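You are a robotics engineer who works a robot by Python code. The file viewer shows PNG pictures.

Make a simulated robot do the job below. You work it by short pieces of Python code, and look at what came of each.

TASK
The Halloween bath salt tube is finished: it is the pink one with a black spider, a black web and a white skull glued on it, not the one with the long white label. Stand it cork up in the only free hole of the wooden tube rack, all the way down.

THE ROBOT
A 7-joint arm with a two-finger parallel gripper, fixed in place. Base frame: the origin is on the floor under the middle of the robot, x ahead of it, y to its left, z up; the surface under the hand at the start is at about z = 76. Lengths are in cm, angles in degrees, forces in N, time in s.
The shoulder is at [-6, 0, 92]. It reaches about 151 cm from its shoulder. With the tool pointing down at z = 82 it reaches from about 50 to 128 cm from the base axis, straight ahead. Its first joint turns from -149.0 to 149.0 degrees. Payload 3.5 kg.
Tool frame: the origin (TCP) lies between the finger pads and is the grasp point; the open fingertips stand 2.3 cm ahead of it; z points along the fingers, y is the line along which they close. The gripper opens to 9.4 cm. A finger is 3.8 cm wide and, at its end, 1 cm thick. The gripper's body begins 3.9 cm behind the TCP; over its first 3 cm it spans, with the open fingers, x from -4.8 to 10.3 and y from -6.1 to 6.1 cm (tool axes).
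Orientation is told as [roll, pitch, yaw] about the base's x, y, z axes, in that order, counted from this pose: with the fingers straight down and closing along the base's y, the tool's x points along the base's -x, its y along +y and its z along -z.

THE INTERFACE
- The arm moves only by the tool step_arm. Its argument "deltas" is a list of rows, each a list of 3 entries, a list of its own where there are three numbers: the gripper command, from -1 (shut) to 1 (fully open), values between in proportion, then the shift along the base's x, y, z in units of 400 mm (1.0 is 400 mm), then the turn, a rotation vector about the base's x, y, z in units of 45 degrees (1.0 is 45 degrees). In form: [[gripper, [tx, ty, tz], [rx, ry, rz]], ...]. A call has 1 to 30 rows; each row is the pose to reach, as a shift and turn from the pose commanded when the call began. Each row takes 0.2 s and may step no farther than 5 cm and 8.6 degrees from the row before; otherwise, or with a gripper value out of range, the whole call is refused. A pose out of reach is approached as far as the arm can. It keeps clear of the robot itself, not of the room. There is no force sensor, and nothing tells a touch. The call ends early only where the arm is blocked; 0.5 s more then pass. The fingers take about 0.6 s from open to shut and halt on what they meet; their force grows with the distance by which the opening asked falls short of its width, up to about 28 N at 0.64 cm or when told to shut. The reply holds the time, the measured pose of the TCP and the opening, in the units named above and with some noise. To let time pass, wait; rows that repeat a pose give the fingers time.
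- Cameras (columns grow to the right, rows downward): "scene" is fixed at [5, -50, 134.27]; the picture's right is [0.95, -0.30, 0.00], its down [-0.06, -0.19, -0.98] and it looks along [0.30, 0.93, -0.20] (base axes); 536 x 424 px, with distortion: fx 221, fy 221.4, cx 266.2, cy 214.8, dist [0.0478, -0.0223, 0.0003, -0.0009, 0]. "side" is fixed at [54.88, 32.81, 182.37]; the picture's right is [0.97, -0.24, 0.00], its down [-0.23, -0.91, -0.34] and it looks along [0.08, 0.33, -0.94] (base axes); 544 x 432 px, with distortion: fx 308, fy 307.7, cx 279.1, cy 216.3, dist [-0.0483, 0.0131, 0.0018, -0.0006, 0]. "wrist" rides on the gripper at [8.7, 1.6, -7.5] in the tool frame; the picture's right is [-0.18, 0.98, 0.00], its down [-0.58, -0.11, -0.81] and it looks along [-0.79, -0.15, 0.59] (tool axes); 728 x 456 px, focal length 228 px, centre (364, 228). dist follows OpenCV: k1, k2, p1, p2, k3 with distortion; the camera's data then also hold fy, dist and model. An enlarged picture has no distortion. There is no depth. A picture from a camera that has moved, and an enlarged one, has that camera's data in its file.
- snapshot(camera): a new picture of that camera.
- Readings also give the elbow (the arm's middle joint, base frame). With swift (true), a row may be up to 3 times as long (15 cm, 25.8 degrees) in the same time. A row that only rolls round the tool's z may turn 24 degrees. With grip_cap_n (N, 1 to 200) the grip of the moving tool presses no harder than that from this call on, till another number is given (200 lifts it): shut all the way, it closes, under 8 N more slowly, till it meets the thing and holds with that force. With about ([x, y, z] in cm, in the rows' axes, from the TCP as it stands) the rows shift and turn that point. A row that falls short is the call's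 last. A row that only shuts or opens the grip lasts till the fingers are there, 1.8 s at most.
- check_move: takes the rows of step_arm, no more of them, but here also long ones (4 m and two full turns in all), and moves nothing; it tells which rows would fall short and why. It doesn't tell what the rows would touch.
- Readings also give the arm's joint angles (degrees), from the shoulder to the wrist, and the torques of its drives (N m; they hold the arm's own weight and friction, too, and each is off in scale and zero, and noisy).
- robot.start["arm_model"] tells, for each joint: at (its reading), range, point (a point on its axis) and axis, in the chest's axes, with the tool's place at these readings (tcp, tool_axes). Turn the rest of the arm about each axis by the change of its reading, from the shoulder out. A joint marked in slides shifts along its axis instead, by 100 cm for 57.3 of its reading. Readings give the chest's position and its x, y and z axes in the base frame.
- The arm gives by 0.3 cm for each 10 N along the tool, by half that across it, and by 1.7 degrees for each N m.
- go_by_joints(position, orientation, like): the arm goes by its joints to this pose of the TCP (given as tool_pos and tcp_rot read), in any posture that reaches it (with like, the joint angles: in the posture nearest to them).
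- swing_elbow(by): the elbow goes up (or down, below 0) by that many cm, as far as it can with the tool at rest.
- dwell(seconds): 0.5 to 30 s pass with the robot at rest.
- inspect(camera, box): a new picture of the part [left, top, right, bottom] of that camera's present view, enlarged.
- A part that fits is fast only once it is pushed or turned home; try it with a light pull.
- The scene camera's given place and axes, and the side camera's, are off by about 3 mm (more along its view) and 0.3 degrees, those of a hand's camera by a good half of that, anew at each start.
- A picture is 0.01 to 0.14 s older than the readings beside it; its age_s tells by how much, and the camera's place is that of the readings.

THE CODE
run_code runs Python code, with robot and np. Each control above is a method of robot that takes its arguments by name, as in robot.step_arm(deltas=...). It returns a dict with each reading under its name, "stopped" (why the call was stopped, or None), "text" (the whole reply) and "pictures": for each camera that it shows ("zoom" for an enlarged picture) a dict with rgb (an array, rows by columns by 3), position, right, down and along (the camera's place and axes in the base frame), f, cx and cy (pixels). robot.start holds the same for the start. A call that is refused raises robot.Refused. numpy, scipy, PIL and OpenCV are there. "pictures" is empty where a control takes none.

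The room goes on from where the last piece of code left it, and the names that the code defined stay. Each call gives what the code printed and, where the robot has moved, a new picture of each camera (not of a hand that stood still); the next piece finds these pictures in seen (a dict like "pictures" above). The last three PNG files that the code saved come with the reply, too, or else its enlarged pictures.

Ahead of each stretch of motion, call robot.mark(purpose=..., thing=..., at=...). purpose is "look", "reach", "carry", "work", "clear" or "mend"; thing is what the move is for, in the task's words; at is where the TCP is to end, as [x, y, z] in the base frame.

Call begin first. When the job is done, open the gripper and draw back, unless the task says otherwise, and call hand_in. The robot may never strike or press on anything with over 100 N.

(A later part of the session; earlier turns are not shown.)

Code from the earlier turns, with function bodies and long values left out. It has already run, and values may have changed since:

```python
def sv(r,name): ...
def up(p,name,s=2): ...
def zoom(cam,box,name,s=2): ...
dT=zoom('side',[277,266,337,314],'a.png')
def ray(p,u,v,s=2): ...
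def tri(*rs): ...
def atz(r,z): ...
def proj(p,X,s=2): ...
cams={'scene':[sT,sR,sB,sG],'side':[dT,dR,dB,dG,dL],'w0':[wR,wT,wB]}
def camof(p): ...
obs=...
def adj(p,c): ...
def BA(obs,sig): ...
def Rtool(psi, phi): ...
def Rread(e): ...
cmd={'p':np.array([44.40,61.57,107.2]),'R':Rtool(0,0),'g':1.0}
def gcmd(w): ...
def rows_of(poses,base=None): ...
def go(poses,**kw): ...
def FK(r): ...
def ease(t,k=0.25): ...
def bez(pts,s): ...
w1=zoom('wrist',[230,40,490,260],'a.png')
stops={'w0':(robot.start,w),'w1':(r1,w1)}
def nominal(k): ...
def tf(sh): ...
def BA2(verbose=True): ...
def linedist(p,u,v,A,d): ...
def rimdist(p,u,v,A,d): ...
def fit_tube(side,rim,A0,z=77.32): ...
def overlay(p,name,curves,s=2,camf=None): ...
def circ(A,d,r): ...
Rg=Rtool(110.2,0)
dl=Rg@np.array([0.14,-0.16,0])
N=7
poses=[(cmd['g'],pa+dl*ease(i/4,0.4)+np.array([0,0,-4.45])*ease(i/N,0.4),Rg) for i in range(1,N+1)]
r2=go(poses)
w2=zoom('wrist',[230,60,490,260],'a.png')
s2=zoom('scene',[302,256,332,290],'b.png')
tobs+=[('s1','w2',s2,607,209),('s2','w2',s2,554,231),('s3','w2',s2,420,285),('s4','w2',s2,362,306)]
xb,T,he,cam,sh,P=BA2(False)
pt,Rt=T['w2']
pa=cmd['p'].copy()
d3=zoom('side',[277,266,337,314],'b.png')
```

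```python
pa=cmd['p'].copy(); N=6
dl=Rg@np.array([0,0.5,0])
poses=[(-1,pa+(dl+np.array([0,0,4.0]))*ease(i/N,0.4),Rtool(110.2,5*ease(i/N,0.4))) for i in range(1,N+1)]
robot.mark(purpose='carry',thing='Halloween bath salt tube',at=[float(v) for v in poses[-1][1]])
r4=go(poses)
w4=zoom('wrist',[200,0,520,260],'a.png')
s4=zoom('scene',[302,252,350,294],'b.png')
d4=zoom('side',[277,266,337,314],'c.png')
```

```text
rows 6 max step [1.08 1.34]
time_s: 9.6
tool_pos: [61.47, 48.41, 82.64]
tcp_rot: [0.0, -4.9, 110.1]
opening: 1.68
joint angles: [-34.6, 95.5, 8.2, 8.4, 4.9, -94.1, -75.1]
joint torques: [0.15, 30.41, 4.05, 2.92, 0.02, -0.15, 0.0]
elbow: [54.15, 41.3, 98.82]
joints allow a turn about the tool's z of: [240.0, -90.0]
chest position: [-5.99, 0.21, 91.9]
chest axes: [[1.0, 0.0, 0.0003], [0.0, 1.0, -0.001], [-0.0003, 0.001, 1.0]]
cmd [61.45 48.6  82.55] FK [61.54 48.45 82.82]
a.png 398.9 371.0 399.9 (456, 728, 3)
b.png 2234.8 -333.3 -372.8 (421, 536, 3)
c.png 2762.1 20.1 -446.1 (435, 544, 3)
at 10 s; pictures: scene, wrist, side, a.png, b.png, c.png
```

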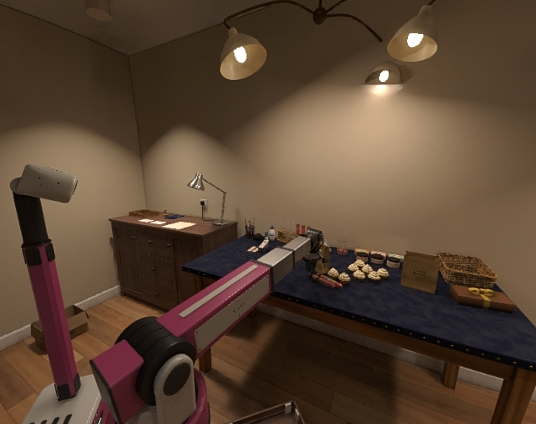

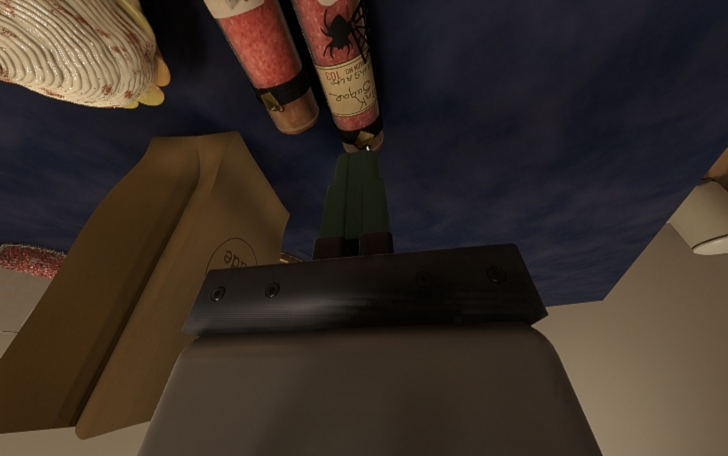

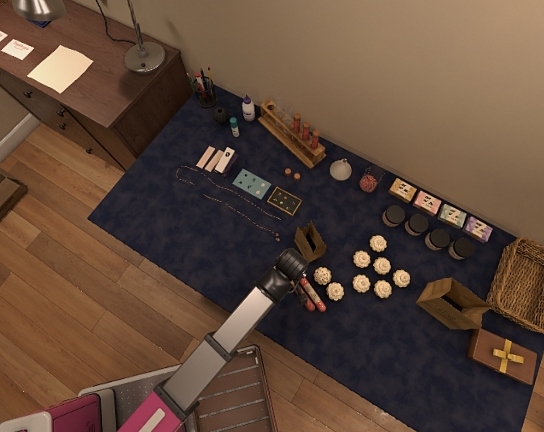

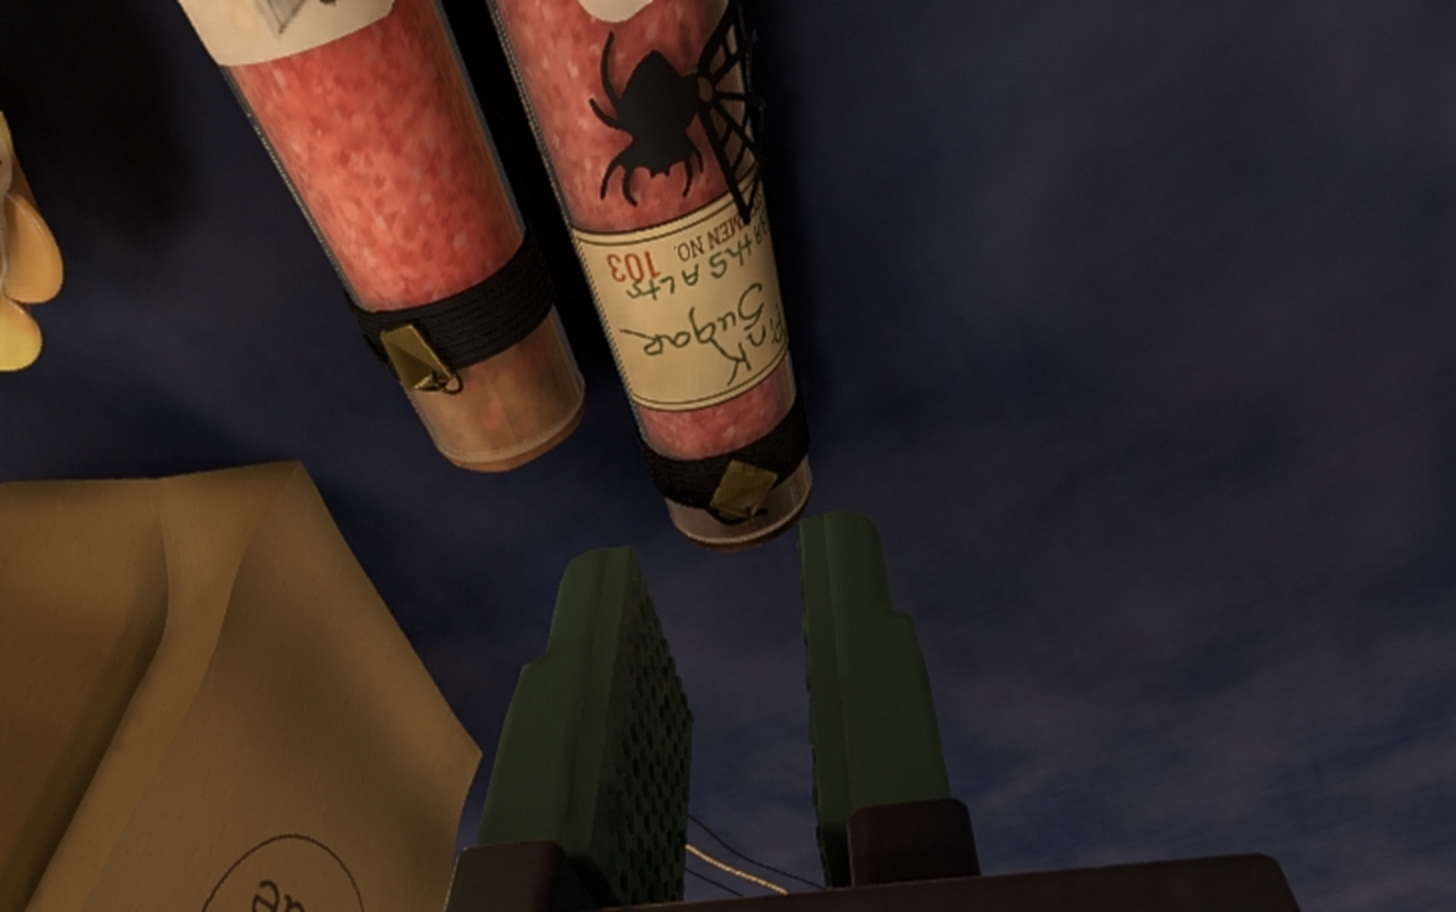

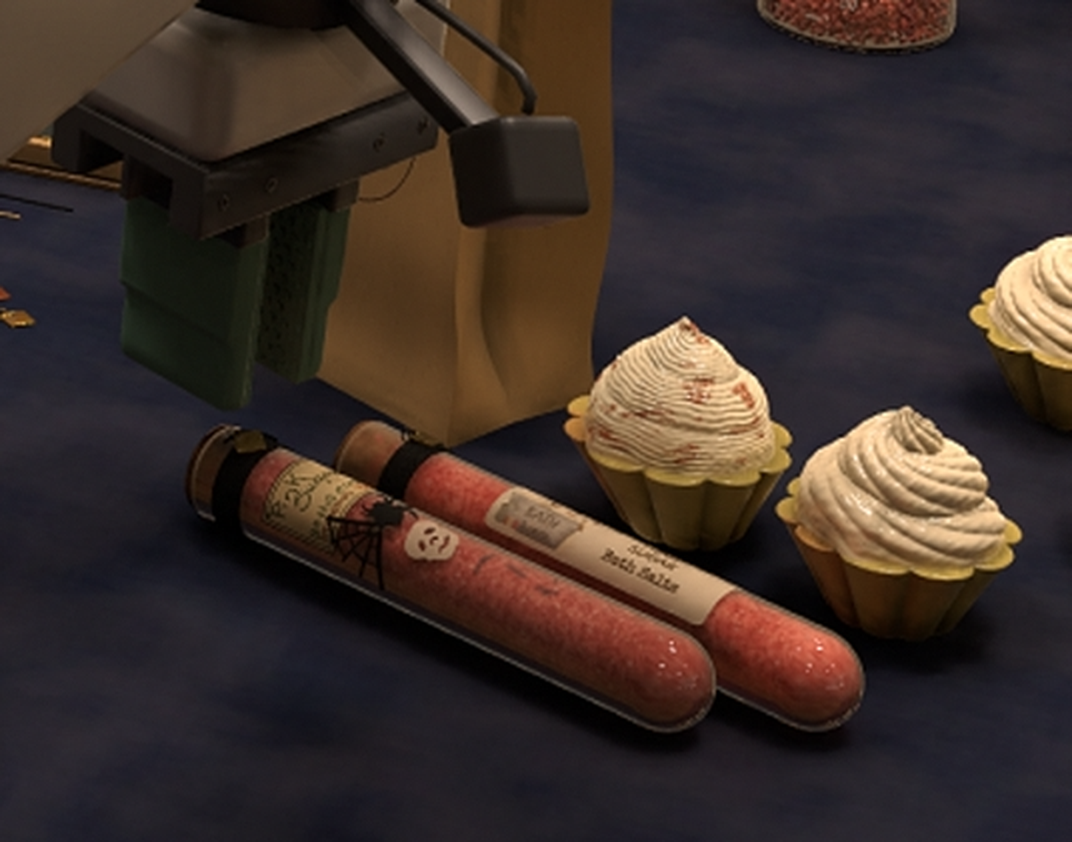

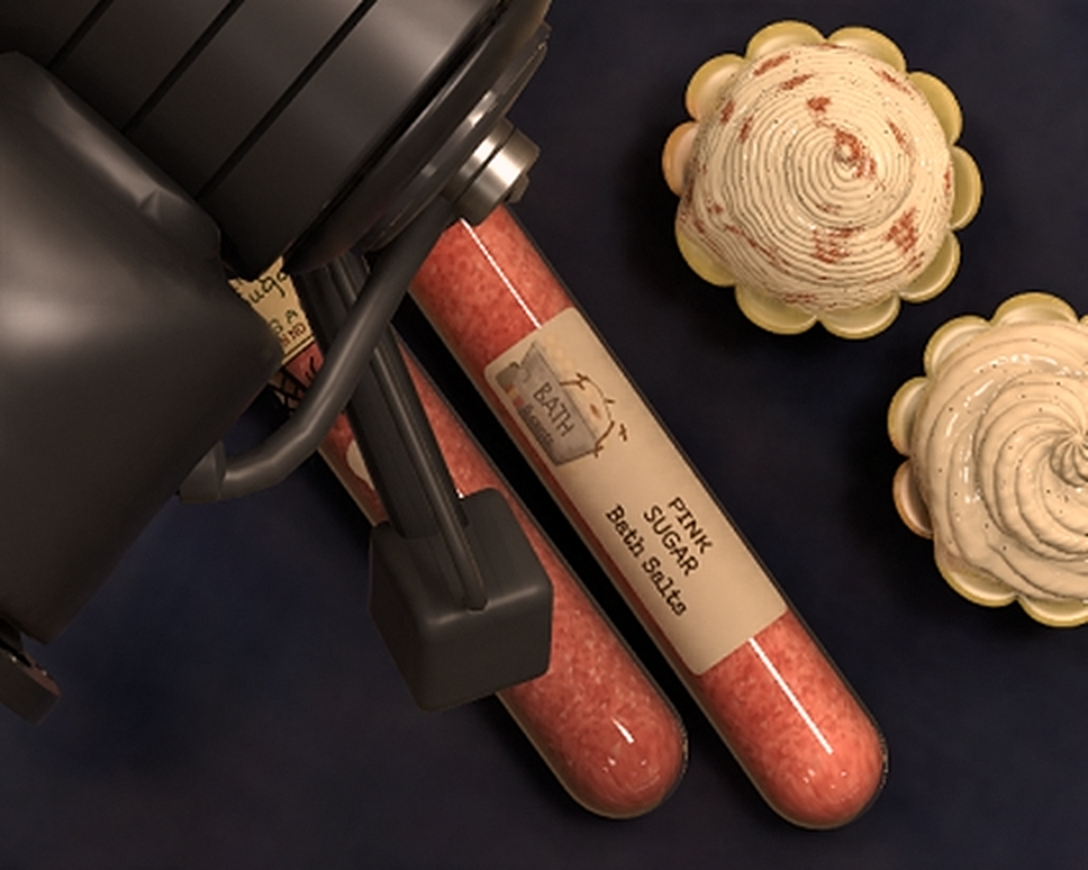

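```python
w5=zoom('wrist',[200,0,520,260],'a.png')
s5=zoom('scene',[302,252,350,294],'b.png')
d5=zoom('side',[277,266,337,314],'c.png')
print(w4['position'],w5['position'])
```

```text
a.png 398.9 371.0 399.9 (456, 728, 3)
b.png 2234.8 -333.3 -372.8 (421, 536, 3)
c.png 2762.1 20.1 -446.1 (435, 544, 3)
[63.1  39.32 89.41] [63.1  39.33 89.41]
at 10 s; pictures: a.png, b.png, c.png
```

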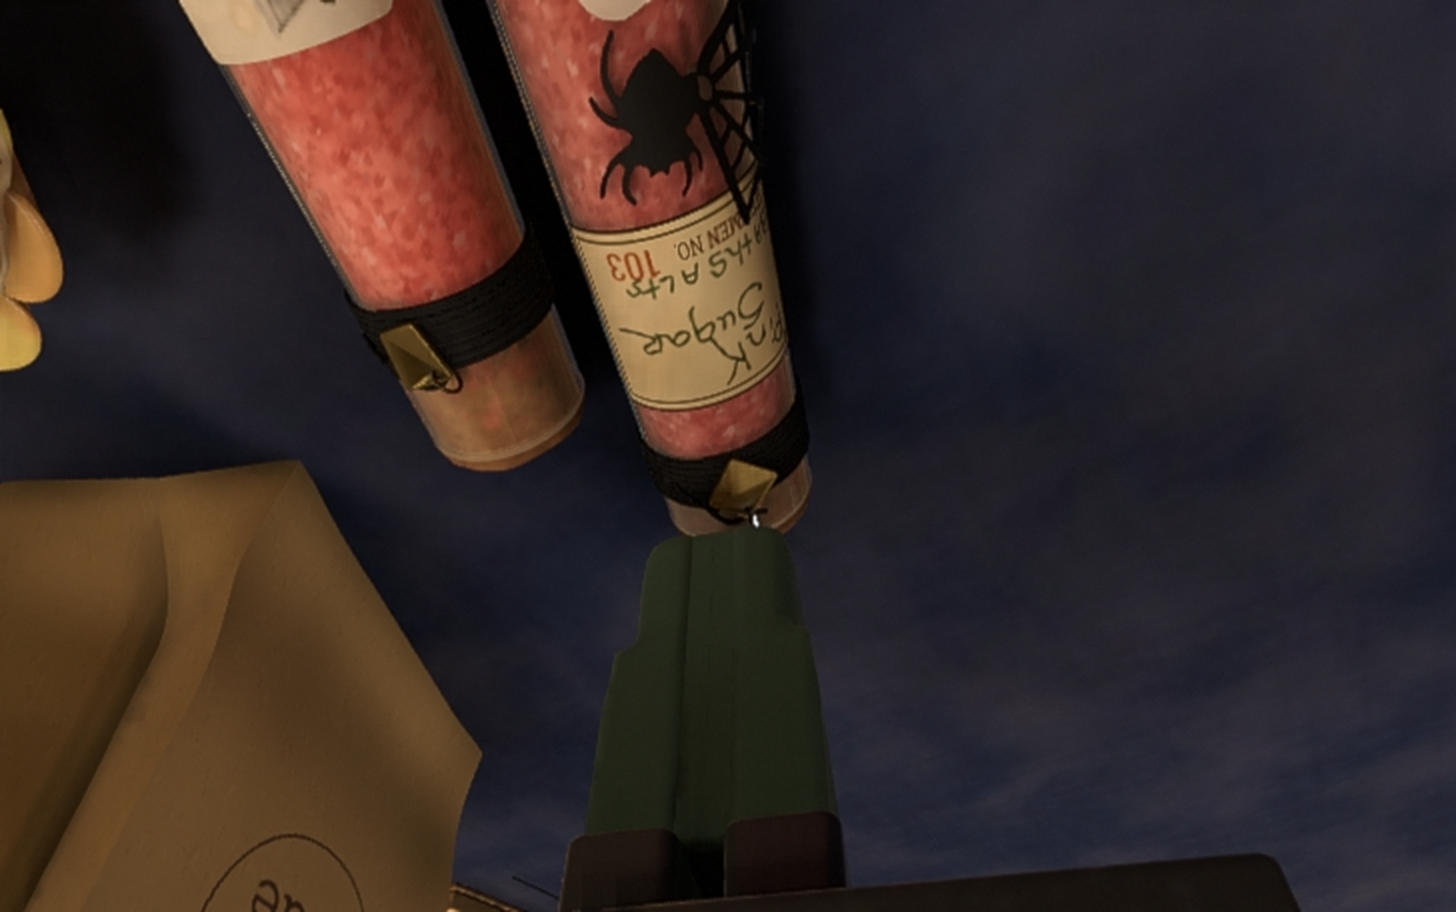

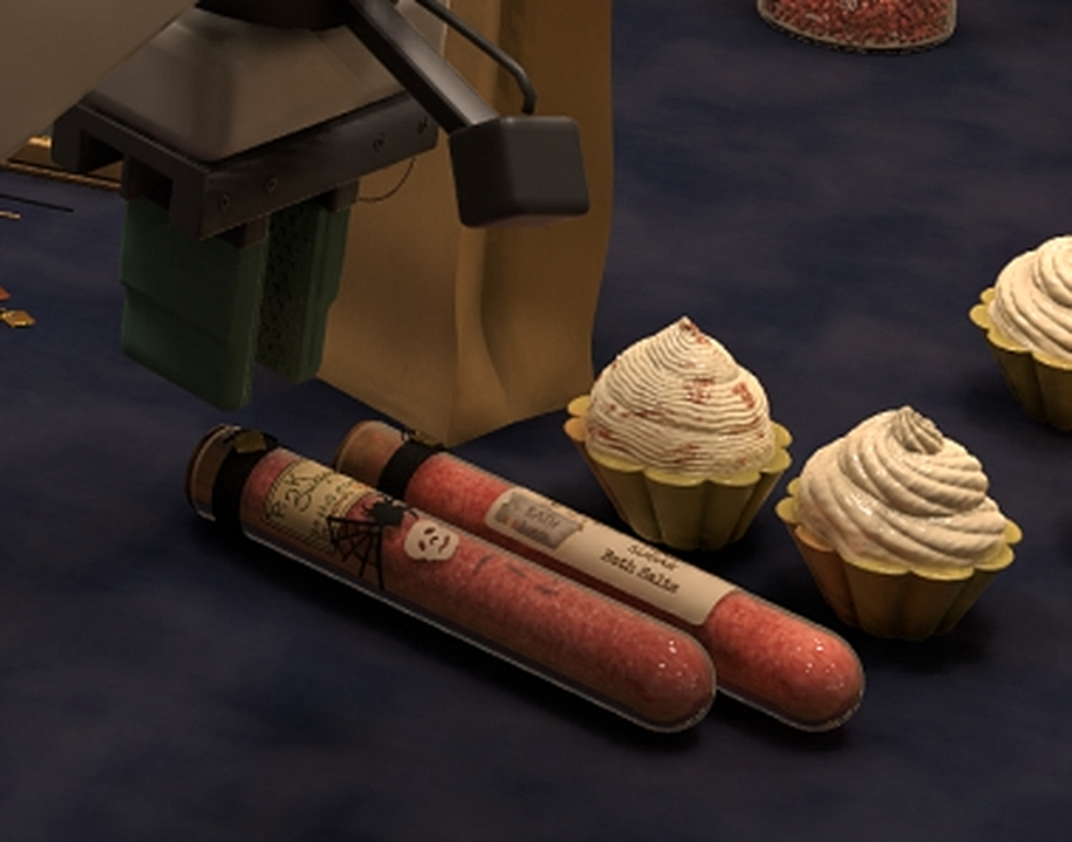

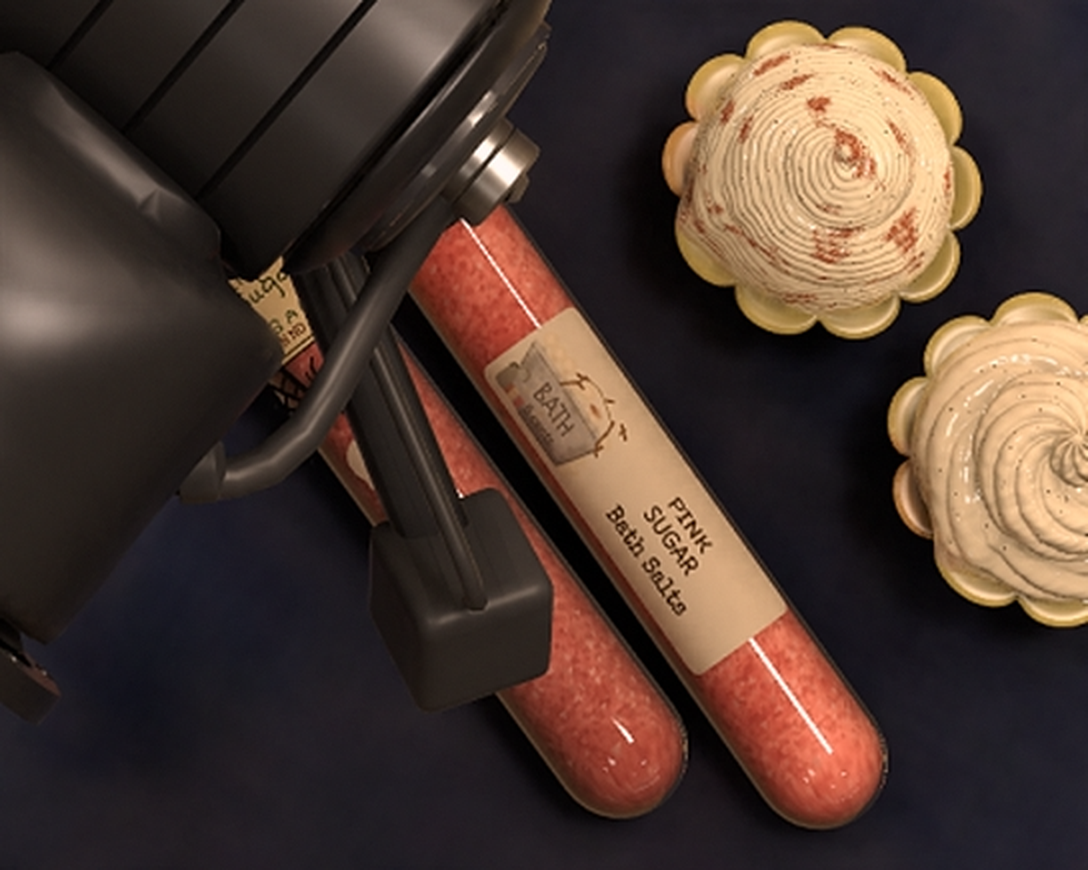

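```python
cams['w4']=[w4,w5]; cams['scene']+=[s4,s5]; cams['side']+=[d3,d4,d5]; stops['w4']=(r4,w5)
obs['bagA']+=[(w5,300,461)]
obs['stud_b']=[(w5,741,492),(s5,251,440)]
obs['spider_b']=[(w5,657,103),(s5,386,514)]
obs['stud2_b']=[(w5,405,358),(s5,424,440)]
obs['lab2']=[(w5,219,66),(d5,575,306)]
tobs+=[('s1','w4',s5,422,126),('s2','w4',s5,379,143),('s3','w4',s5,271,185),('s4','w4',s5,224,203)]
xb,T,he,cam,sh,P=BA2(False)
for k in ['stud','stud_b','spider','spider_b','stud2','stud2_b','lab2','bagA']: print(k,P[k],[np.round(proj(cam(p),P[k])-[u,v]).tolist() for p,u,v in obs[k]])
tA2=fit_tube([(w4,810,478),(w4,795,395),(w4,770,220),(w4,668,508),(w4,636,420),(w4,570,225),(w4,491,5),(d5,548,775),(d5,505,712),(d5,672,712),(d5,560,568),(s5,400,610),(s5,630,718)],
 [(w4,690,540),(w4,725,550),(w4,765,540),(w4,795,520)],P['corkend'],z=77.4)
tB2=fit_tube([(w4,440,450),(w4,410,398),(w4,335,270),(w4,583,380),(w4,556,312),(w4,442,5),(d5,755,787),(d5,874,722),(d5,540,250)],
 [(w4,455,462),(w4,490,472),(w4,535,460),(w4,570,430)],P['corkend2'],z=77.4)
pt,Rt=T['w4']; print(pt,cmd['p'])
aA=np.array([np.cos(np.radians(tA2[3])),np.sin(np.radians(tA2[3])),0]); nA=np.array([aA[1],-aA[0],0])
print('neighbour face',(tB2[:3]-tA2[:3])@aA,(tB2[:3]-tA2[:3])@nA, 'stud',(P['stud_b']-tA2[:3])@aA,'spider',(P['spider_b']-tA2[:3])@aA)
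cv=[]
for t in (tA2,tB2):
    d=np.array([np.cos(np.radians(t[3])),np.sin(np.radians(t[3])),0])
    cv+=[(circ(t[:3],d,t[5]),'lime')]+[(circ(t[:3]-k*d,d,t[4]),'cyan') for k in (1,2,3,4,5,6,14)]
overlay(w4,'a.png',cv); overlay(s5,'b.png',cv)
```

```text
scene [ 0.08  0.36  0.08 -0.35  0.2  -0.22] side [ 0.04 -0.07  0.01 -0.12  0.01 -0.04] he [-0.29  0.04  0.24  0.22 -0.14 -0.11] stops [-0.05 -0.01  0.02  0.01 -0.   -0.01  0.02  0.02  0.01  0.02 -0.02  0.02
  0.02  0.01 -0.01 -0.01  0.01 -0.02 -0.   -0.02 -0.02  0.01 -0.    0.01]
shape [ 2.62 -4.82  2.16  3.92  2.59 -3.98  4.69  1.85  2.28  0.09]
stud [62.28 47.14 78.85] [[-1.0, -1.0], [1.0, -0.0], [-0.0, -0.0], [6.0, 1.0], [-2.0, -0.0]]
stud_b [61.61 47.25 78.91] [[-0.0, -1.0], [-1.0, -1.0]]
spider [63.78 42.78 78.57] [[3.0, 0.0], [2.0, 0.0], [-1.0, -1.0], [1.0, 1.0]]
spider_b [63.22 42.88 78.66] [[1.0, 1.0], [3.0, 1.0]]
stud2 [66.28 46.04 78.83] [[2.0, 6.0], [2.0, 3.0], [1.0, 1.0], [0.0, -1.0]]
stud2_b [66.28 46.07 78.71] [[1.0, 1.0], [4.0, 0.0]]
lab2 [67.79 43.46 78.22] [[-1.0, -1.0], [-5.0, -2.0]]
bagA [69.41 50.09 76.05] [[-5.0, 1.0], [-2.0, -0.0], [-0.0, 0.0], [-2.0, -2.0], [0.0, 0.0], [-0.0, 1.0]]
[ 61.38  48.54  77.45 111.42   1.24   1.2 ] [ 0.5 -0.4  0.9  0.3  0.9  0.   0.8 -0.1 -1.   0.9 -3.   1.  -0.8 -0.1
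  0.5 -0.4 -0.1  0.5 -0.1]
[ 65.17  47.63  77.48 110.31   1.23   1.17] [-0.  -0.   0.5  0.7 -0.1  0.2 -0.3 -0.3 -0.6 -0.3  0.8  0.6 -1.7  0.8
 -0.6]
[61.47 48.48 82.7 ] [61.45 48.6  82.55]
neighbour face -2.236849410167885 3.1957744225622577 stud -1.2881515623093973 spider -5.9418386328603106
at 10 s; pictures: a.png, b.png
```

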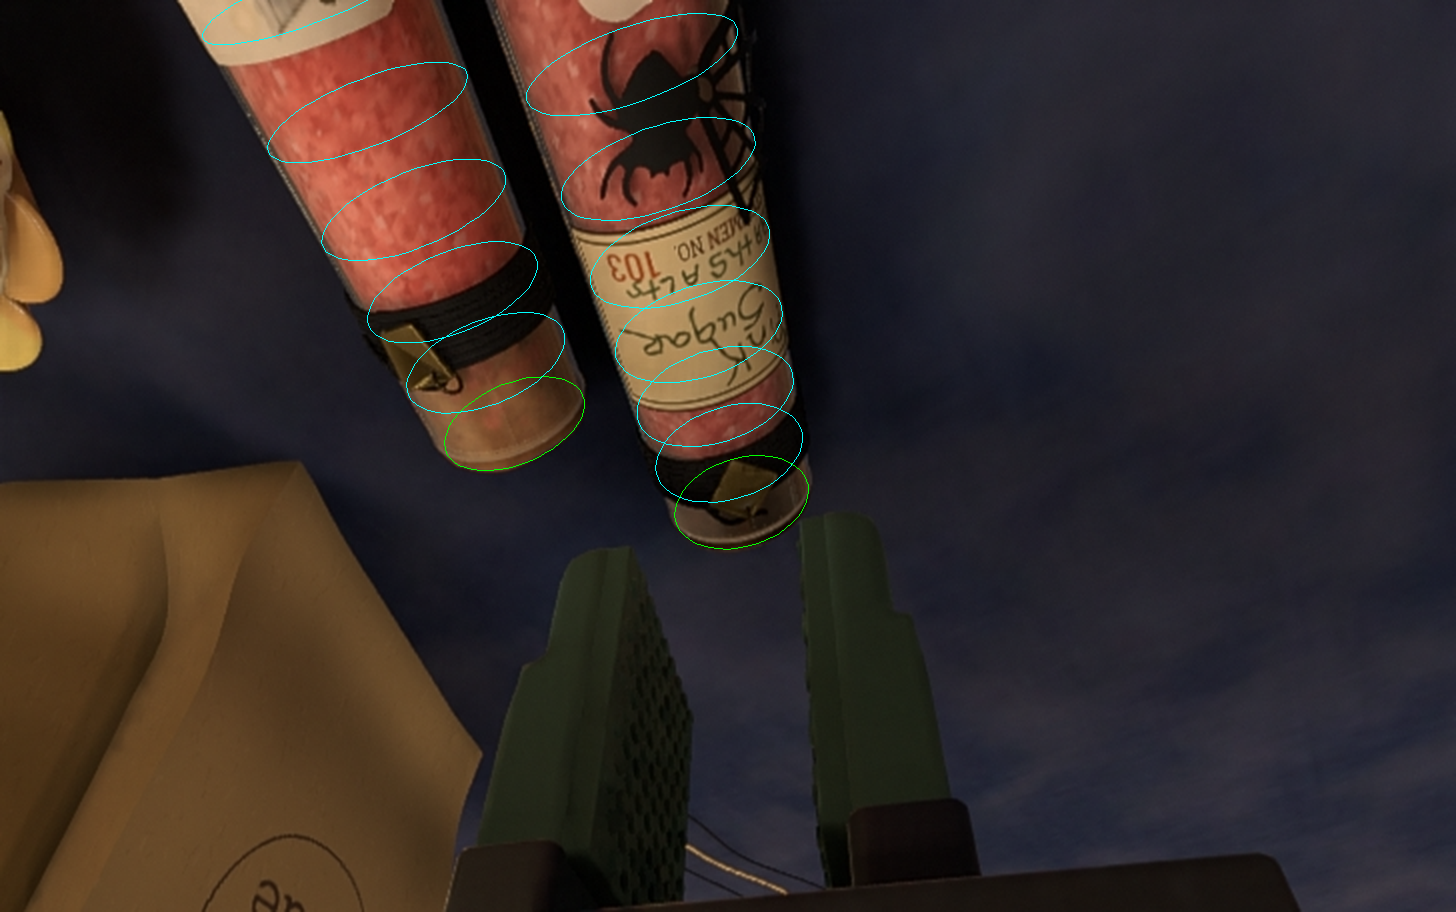

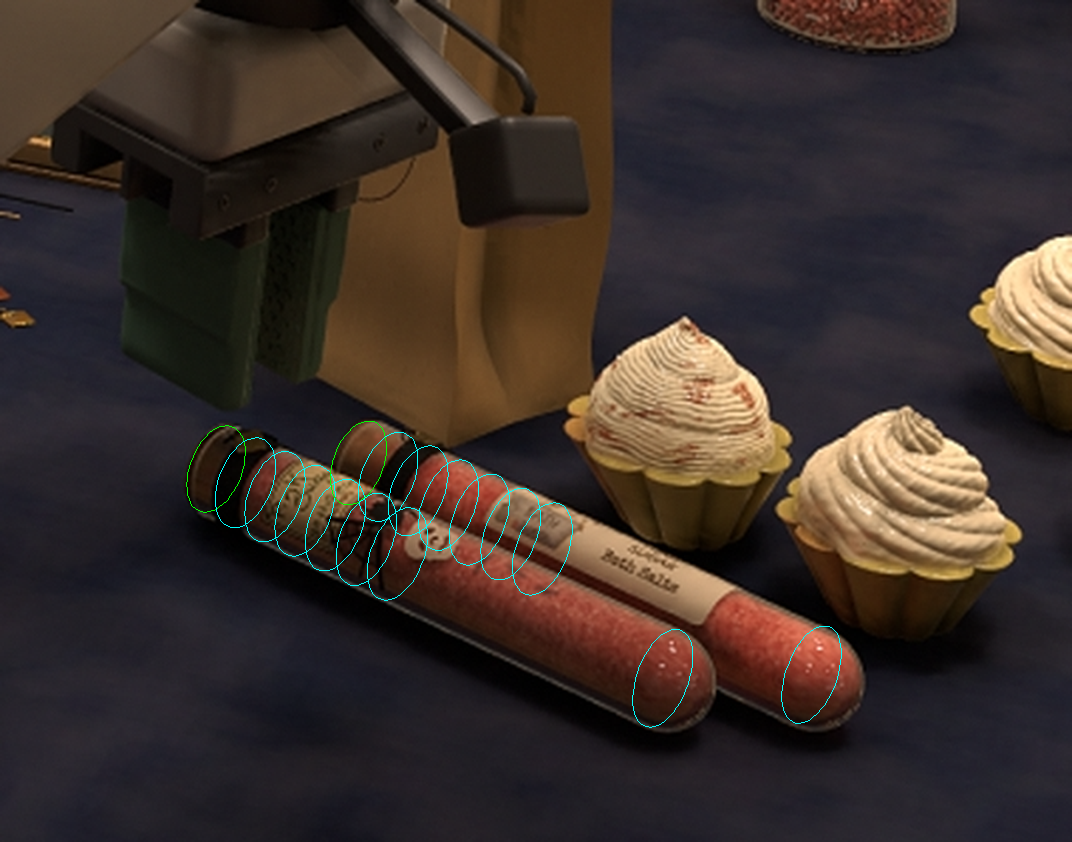

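```python
off=np.array([-0.02,-0.13,0.12]); psi1=111.4; TH=12; Rg=Rtool(psi1,-TH)
cn=np.array([1.9,0,2.3])
G1=tA2[:3]+aA*0.39; G1[2]=78.93; G1c=G1-off
c0=cmd['p']+cmd['R']@cn; c1=G1c+Rg@cn
N=9; poses=[]
for i in range(1,N+1):
    s=ease(i/6,0.4); R=Rtool(110.2+(psi1-110.2)*s,5+(-TH-5)*s)
    c=c0+(c1-c0)*np.array([s,s,ease((i-2)/(N-2),0.4)])
    poses.append((gcmd(4.2),c-R@cn,R))
for g,p,R in poses: print(p,(p+R@cn+off-tA2[:3])@aA,(p+R@cn)[2]+0.12,(p+R@np.array([-1.9,0,2.3]))[2]+0.12)
robot.mark(purpose='mend',thing='Halloween bath salt tube',at=[float(v) for v in G1])
r6=go(poses)
w6=zoom('wrist',[200,0,520,260],'a.png')
s6=zoom('scene',[302,252,350,294],'b.png')
```

```text
[61.44 48.63 82.52] -1.789783008672816 80.21315628316843 80.479302925265
[61.4  48.72 82.43] -1.8186947234896986 80.21315628316843 80.28377341087545
[61.35 48.84 82.14] -1.8634115090731544 80.07974371716918 79.84775926693672
[61.3  48.95 81.57] -1.9081282946566076 79.67950601917141 79.14639172798202
[61.27 49.02 80.79] -1.9370400094734903 79.01777969181512 78.29165061278846
[61.26 49.04 80.01] -1.9466772477457908 78.2706693222193 77.48060489711182
[61.26 49.04 79.34] -1.9466772477457908 77.60894299486301 76.81887856975553
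[61.26 49.04 78.94] -1.9466772477457908 77.20870529686525 76.41864087175776
[61.26 49.04 78.81] -1.9466772477457908 77.075292730866 76.28522830575851
rows 9 max step [0.79 4.58]
time_s: 11.9
tool_pos: [61.31, 48.82, 78.92]
tcp_rot: [-0.3, 11.9, 111.2]
opening: 4.24
joint angles: [-38.3, 92.6, 8.5, 8.8, -11.5, -95.8, -73.7]
joint torques: [-1.14, 29.62, 1.53, 0.14, -0.24, 0.0, -0.03]
elbow: [52.01, 45.9, 95.39]
joints allow a turn about the tool's z of: [240.0, -90.0]
chest position: [-5.99, 0.22, 91.9]
chest axes: [[1.0, 0.0, 0.0003], [0.0, 1.0, -0.0011], [-0.0003, 0.0011, 1.0]]
cmd [61.26 49.04 78.81] FK [61.4  48.96 78.99]
a.png 398.9 371.0 399.9 (456, 728, 3)
b.png 2234.8 -333.3 -372.8 (421, 536, 3)
at 12 s; pictures: scene, wrist, side, a.png, b.png
```

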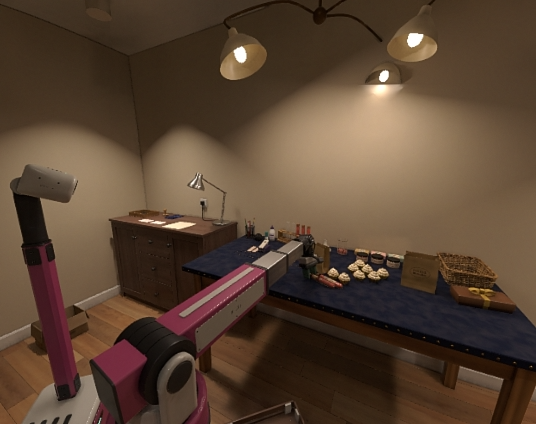

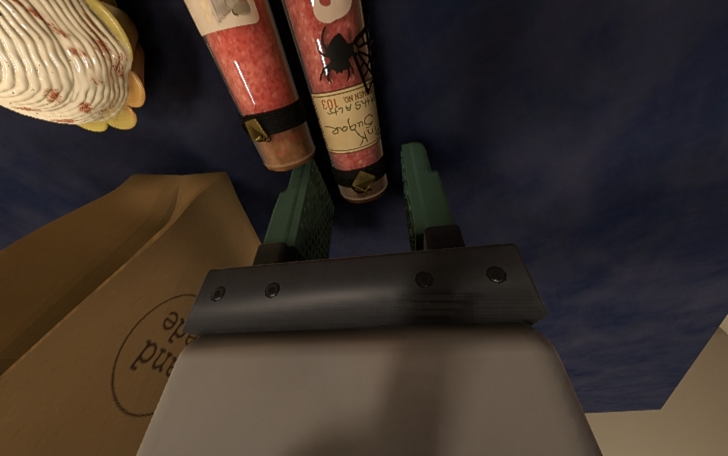

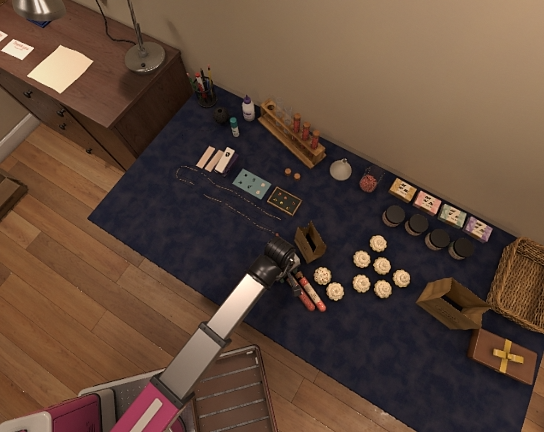

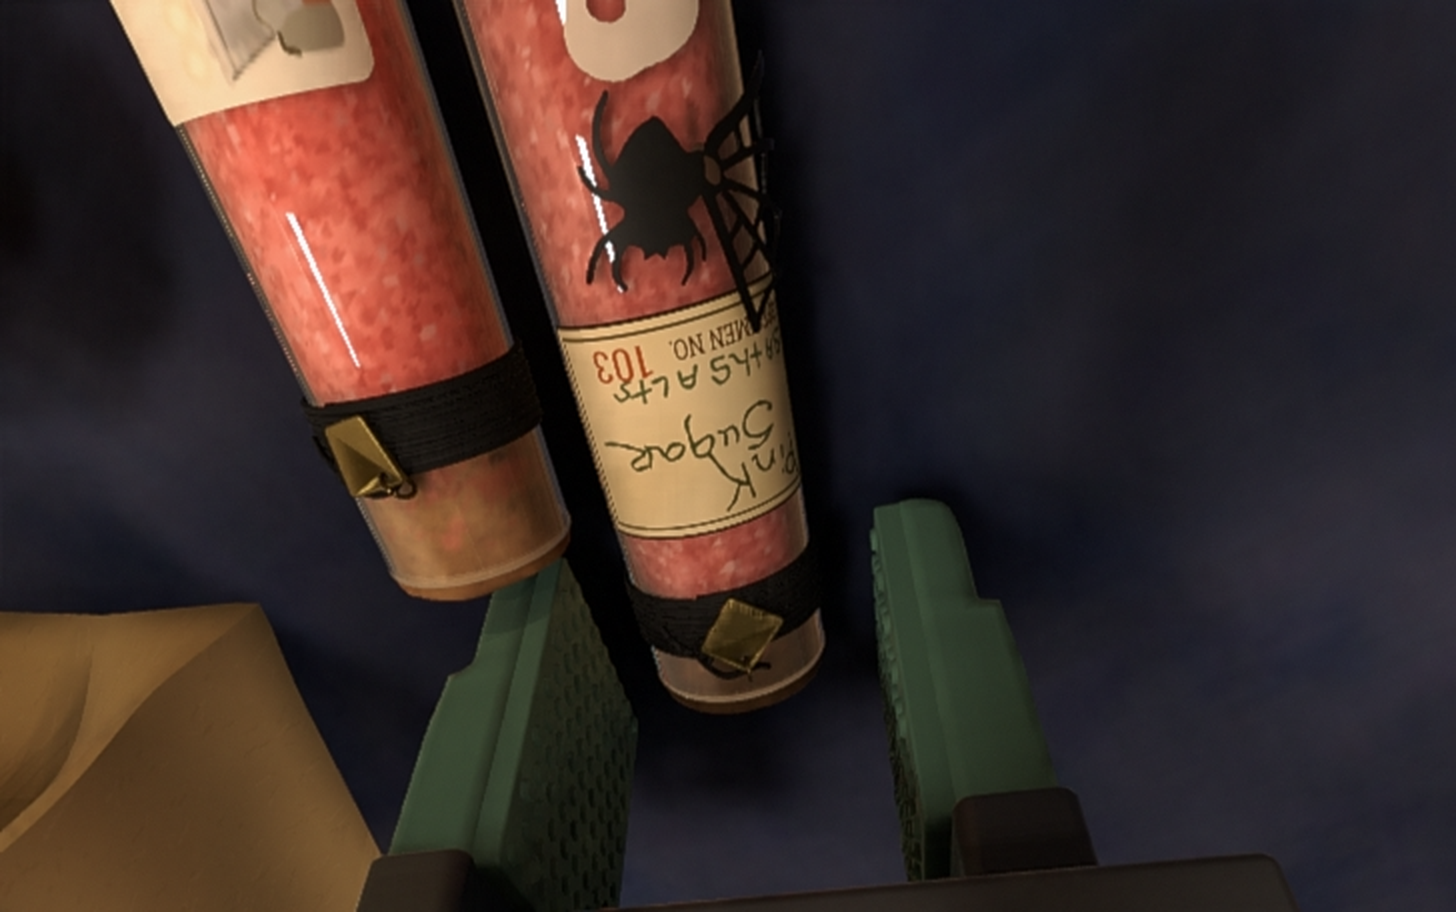

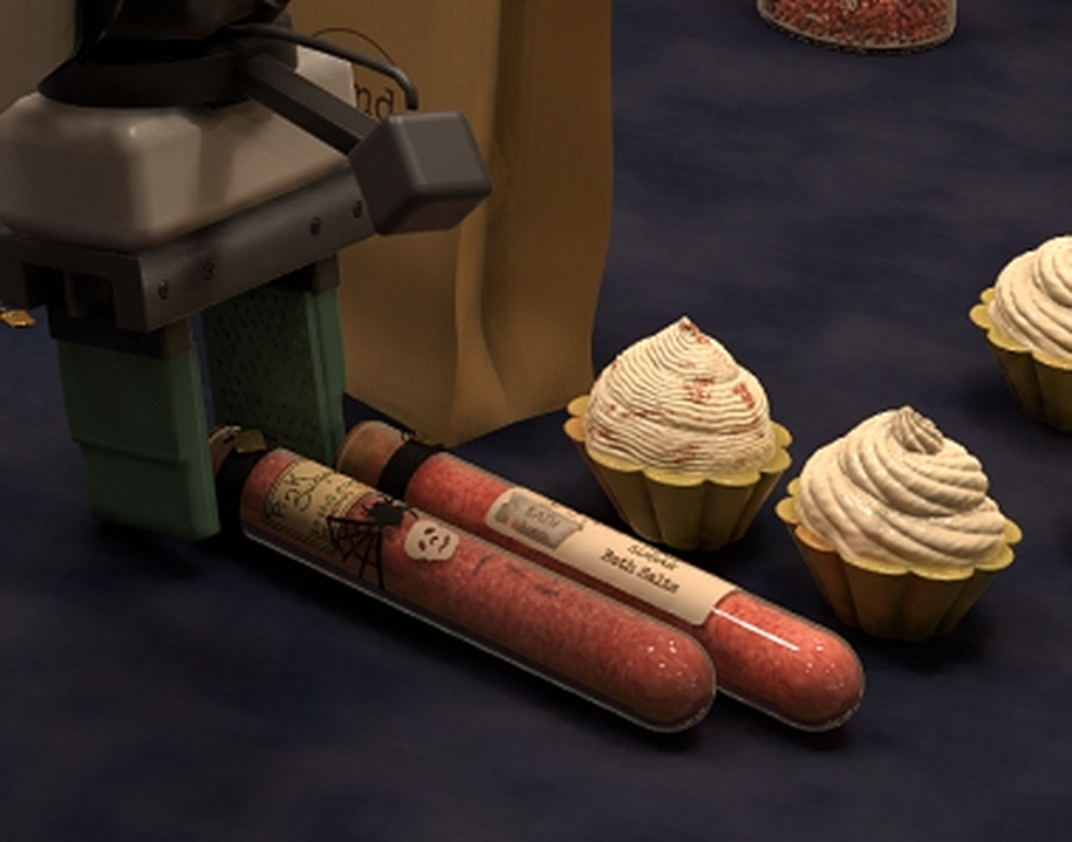

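```python
pa=cmd['p'].copy(); N=6
poses=[(-1,pa,Rg)]+[(-1,pa+aA*4.7*ease(i/N,0.4),Rg) for i in range(1,N+1)]
robot.mark(purpose='mend',thing='Halloween bath salt tube',at=[float(v) for v in poses[-1][1]])
r7=go(poses)
w7=zoom('wrist',[200,0,520,260],'a.png')
s7=zoom('scene',[298,252,346,294],'b.png')
d7=zoom('side',[272,262,332,310],'c.png')
```

```text
rows 7 max step [1.26 0.  ]
time_s: 14.1
tool_pos: [59.61, 53.37, 78.89]
tcp_rot: [-0.2, 12.0, 111.2]
opening: 2.65
joint angles: [-41.3, 92.6, 8.9, 9.2, -11.3, -96.4, -70.7]
joint torques: [0.45, 31.71, 1.76, 0.88, -0.26, 0.01, -0.11]
elbow: [50.72, 49.82, 95.29]
joints allow a turn about the tool's z of: [240.0, -100.0]
chest position: [-5.99, 0.23, 91.9]
chest axes: [[1.0, 0.0, 0.0003], [0.0, 1.0, -0.0012], [-0.0003, 0.0012, 1.0]]
cmd [59.54 53.41 78.81] FK [59.62 53.28 79.04]
a.png 398.9 371.0 399.9 (456, 728, 3)
b.png 2234.8 -293.3 -372.8 (421, 536, 3)
c.png 2767.0 65.1 -411.4 (435, 544, 3)
at 14 s; pictures: scene, wrist, side, a.png, b.png, c.png
```

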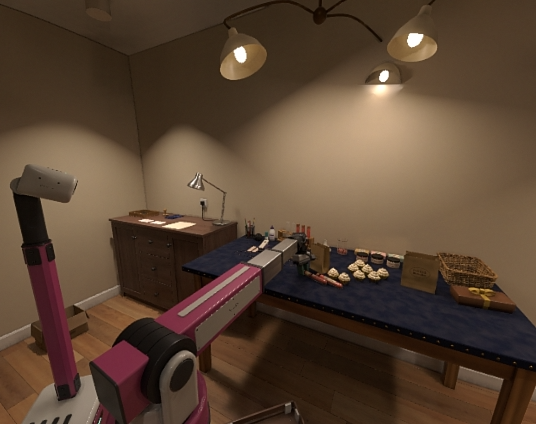

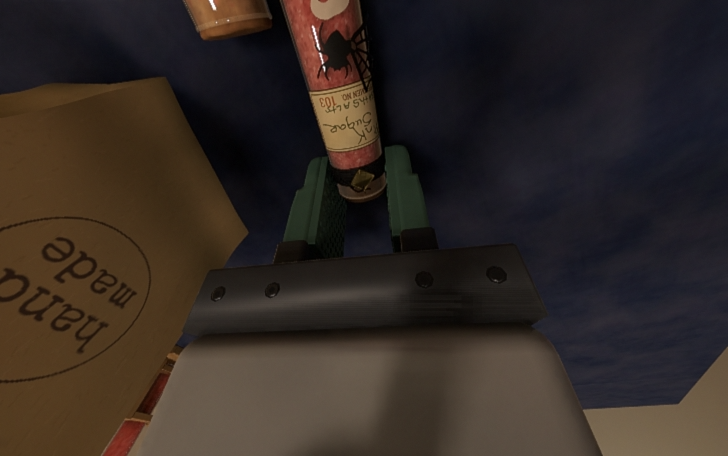

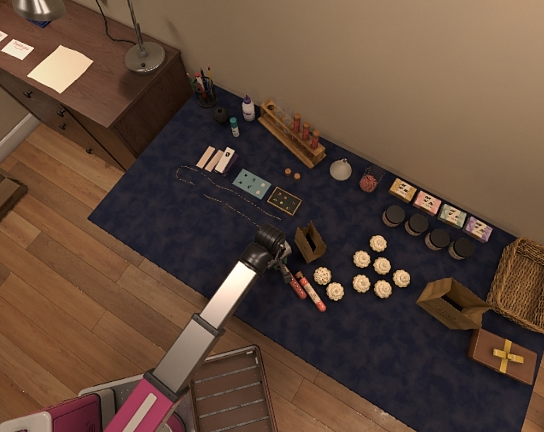

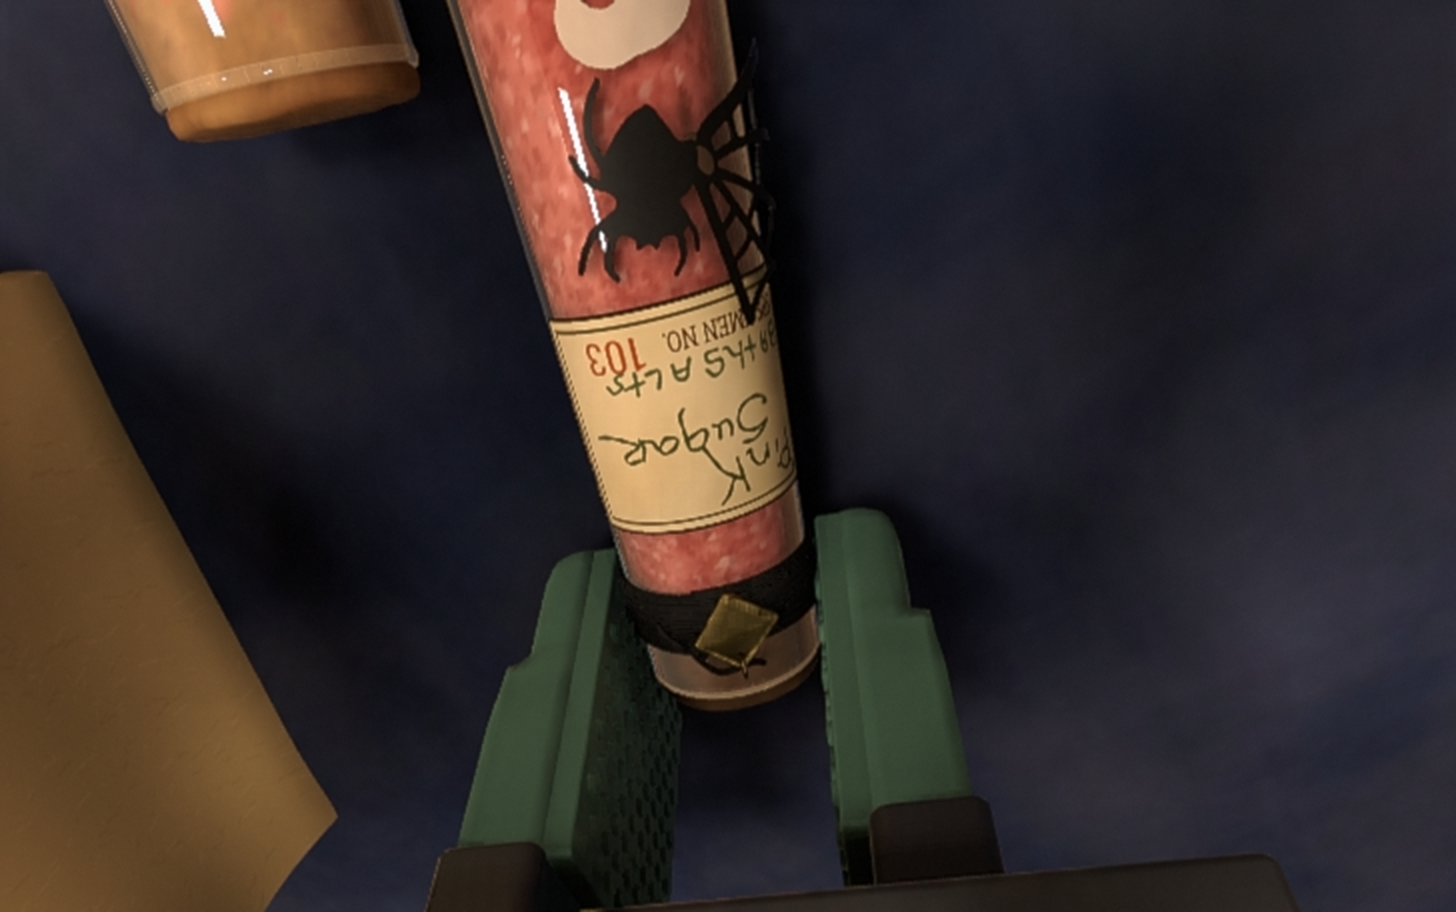

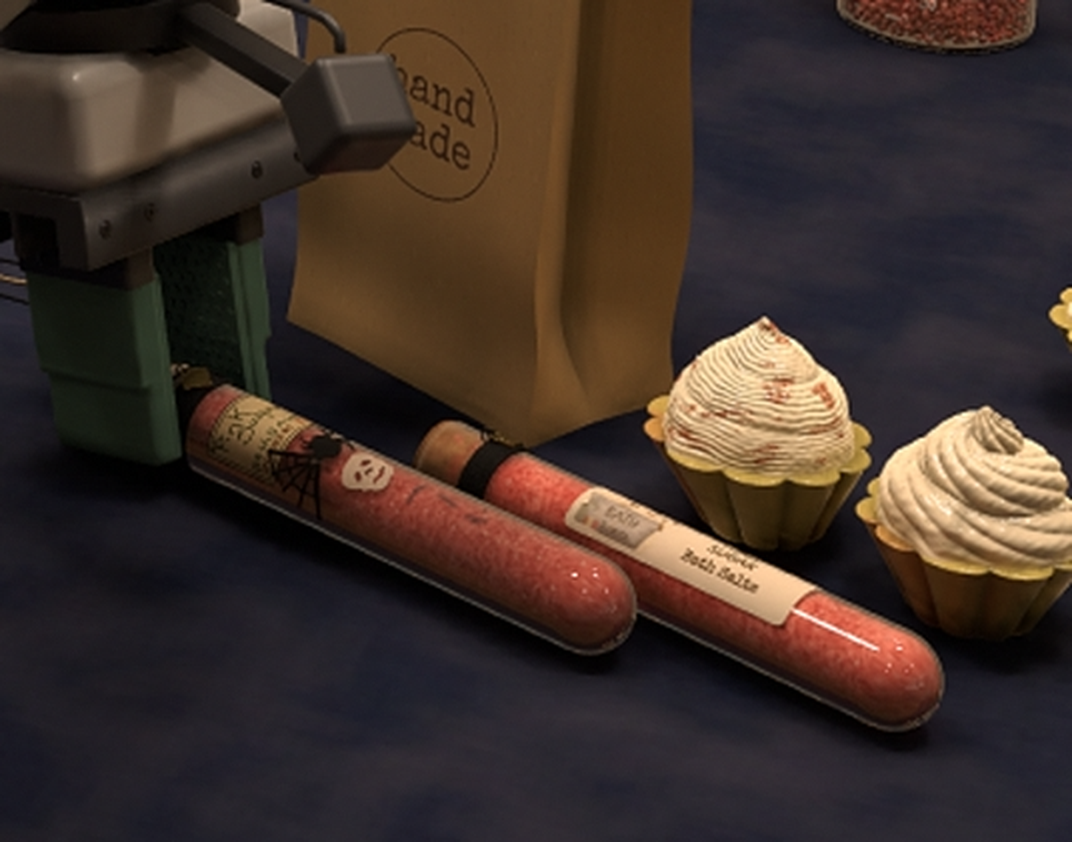

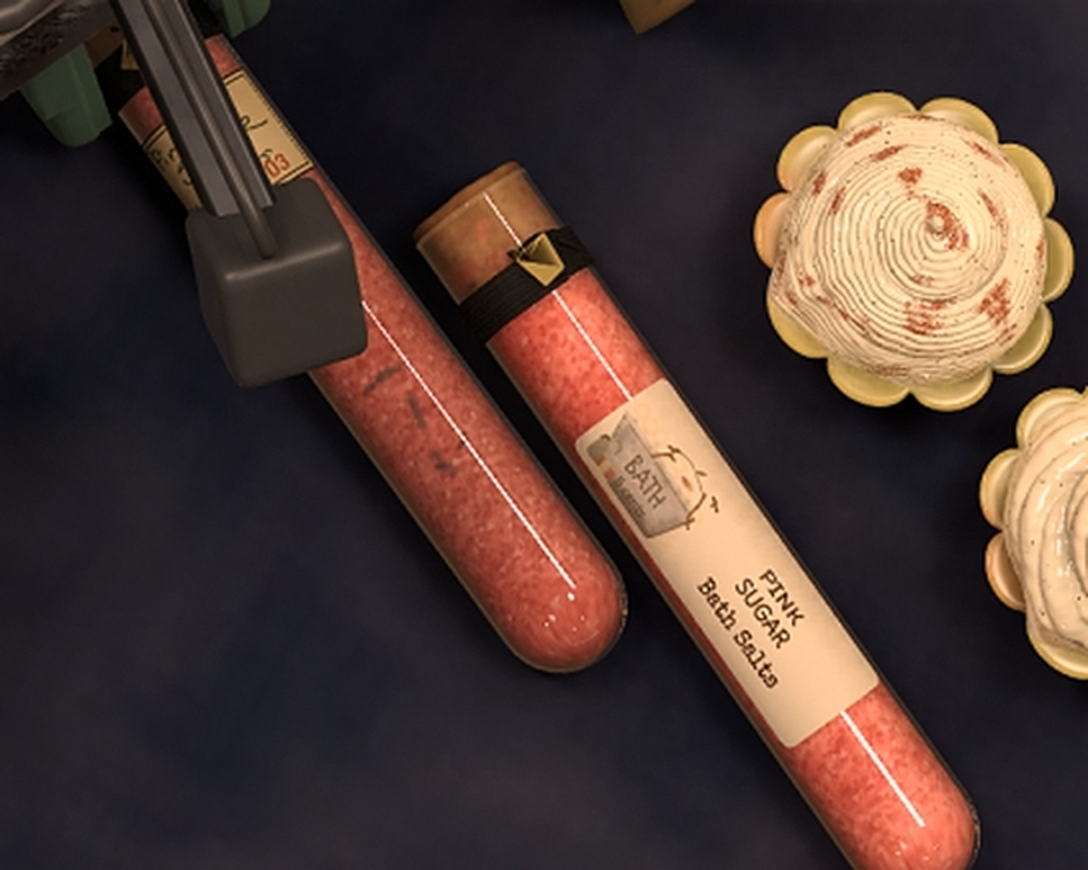

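```python
pa=cmd['p'].copy(); N=6; g=gcmd(4.0)
dl=-aA*4.3+np.array([0,0,-0.08])
poses=[(g,pa,Rg)]+[(g,pa+dl*ease(i/N,0.4),Rg) for i in range(1,N+1)]
robot.mark(purpose='mend',thing='Halloween bath salt tube',at=[float(v) for v in poses[-1][1]])
r8=go(poses)
w8=zoom('wrist',[200,0,520,260],'a.png')
s8=zoom('scene',[298,252,346,294],'b.png')
```

```text
rows 7 max step [1.15 0.  ]
time_s: 16.3
tool_pos: [61.06, 49.32, 78.81]
tcp_rot: [-0.2, 12.0, 111.2]
opening: 4.04
joint angles: [-38.6, 92.6, 8.5, 8.8, -11.5, -95.8, -73.4]
joint torques: [-0.12, 30.68, 2.05, 1.63, -0.31, -0.14, -0.16]
elbow: [51.58, 46.09, 95.23]
joints allow a turn about the tool's z of: [240.0, -90.0]
chest position: [-5.99, 0.22, 91.9]
chest axes: [[1.0, 0.0, 0.0003], [0.0, 1.0, -0.0011], [-0.0003, 0.0011, 1.0]]
cmd [61.11 49.41 78.73] FK [61.14 49.32 78.99]
a.png 398.9 371.0 399.9 (456, 728, 3)
b.png 2234.8 -293.3 -372.8 (421, 536, 3)
at 16 s; pictures: scene, wrist, side, a.png, b.png
```

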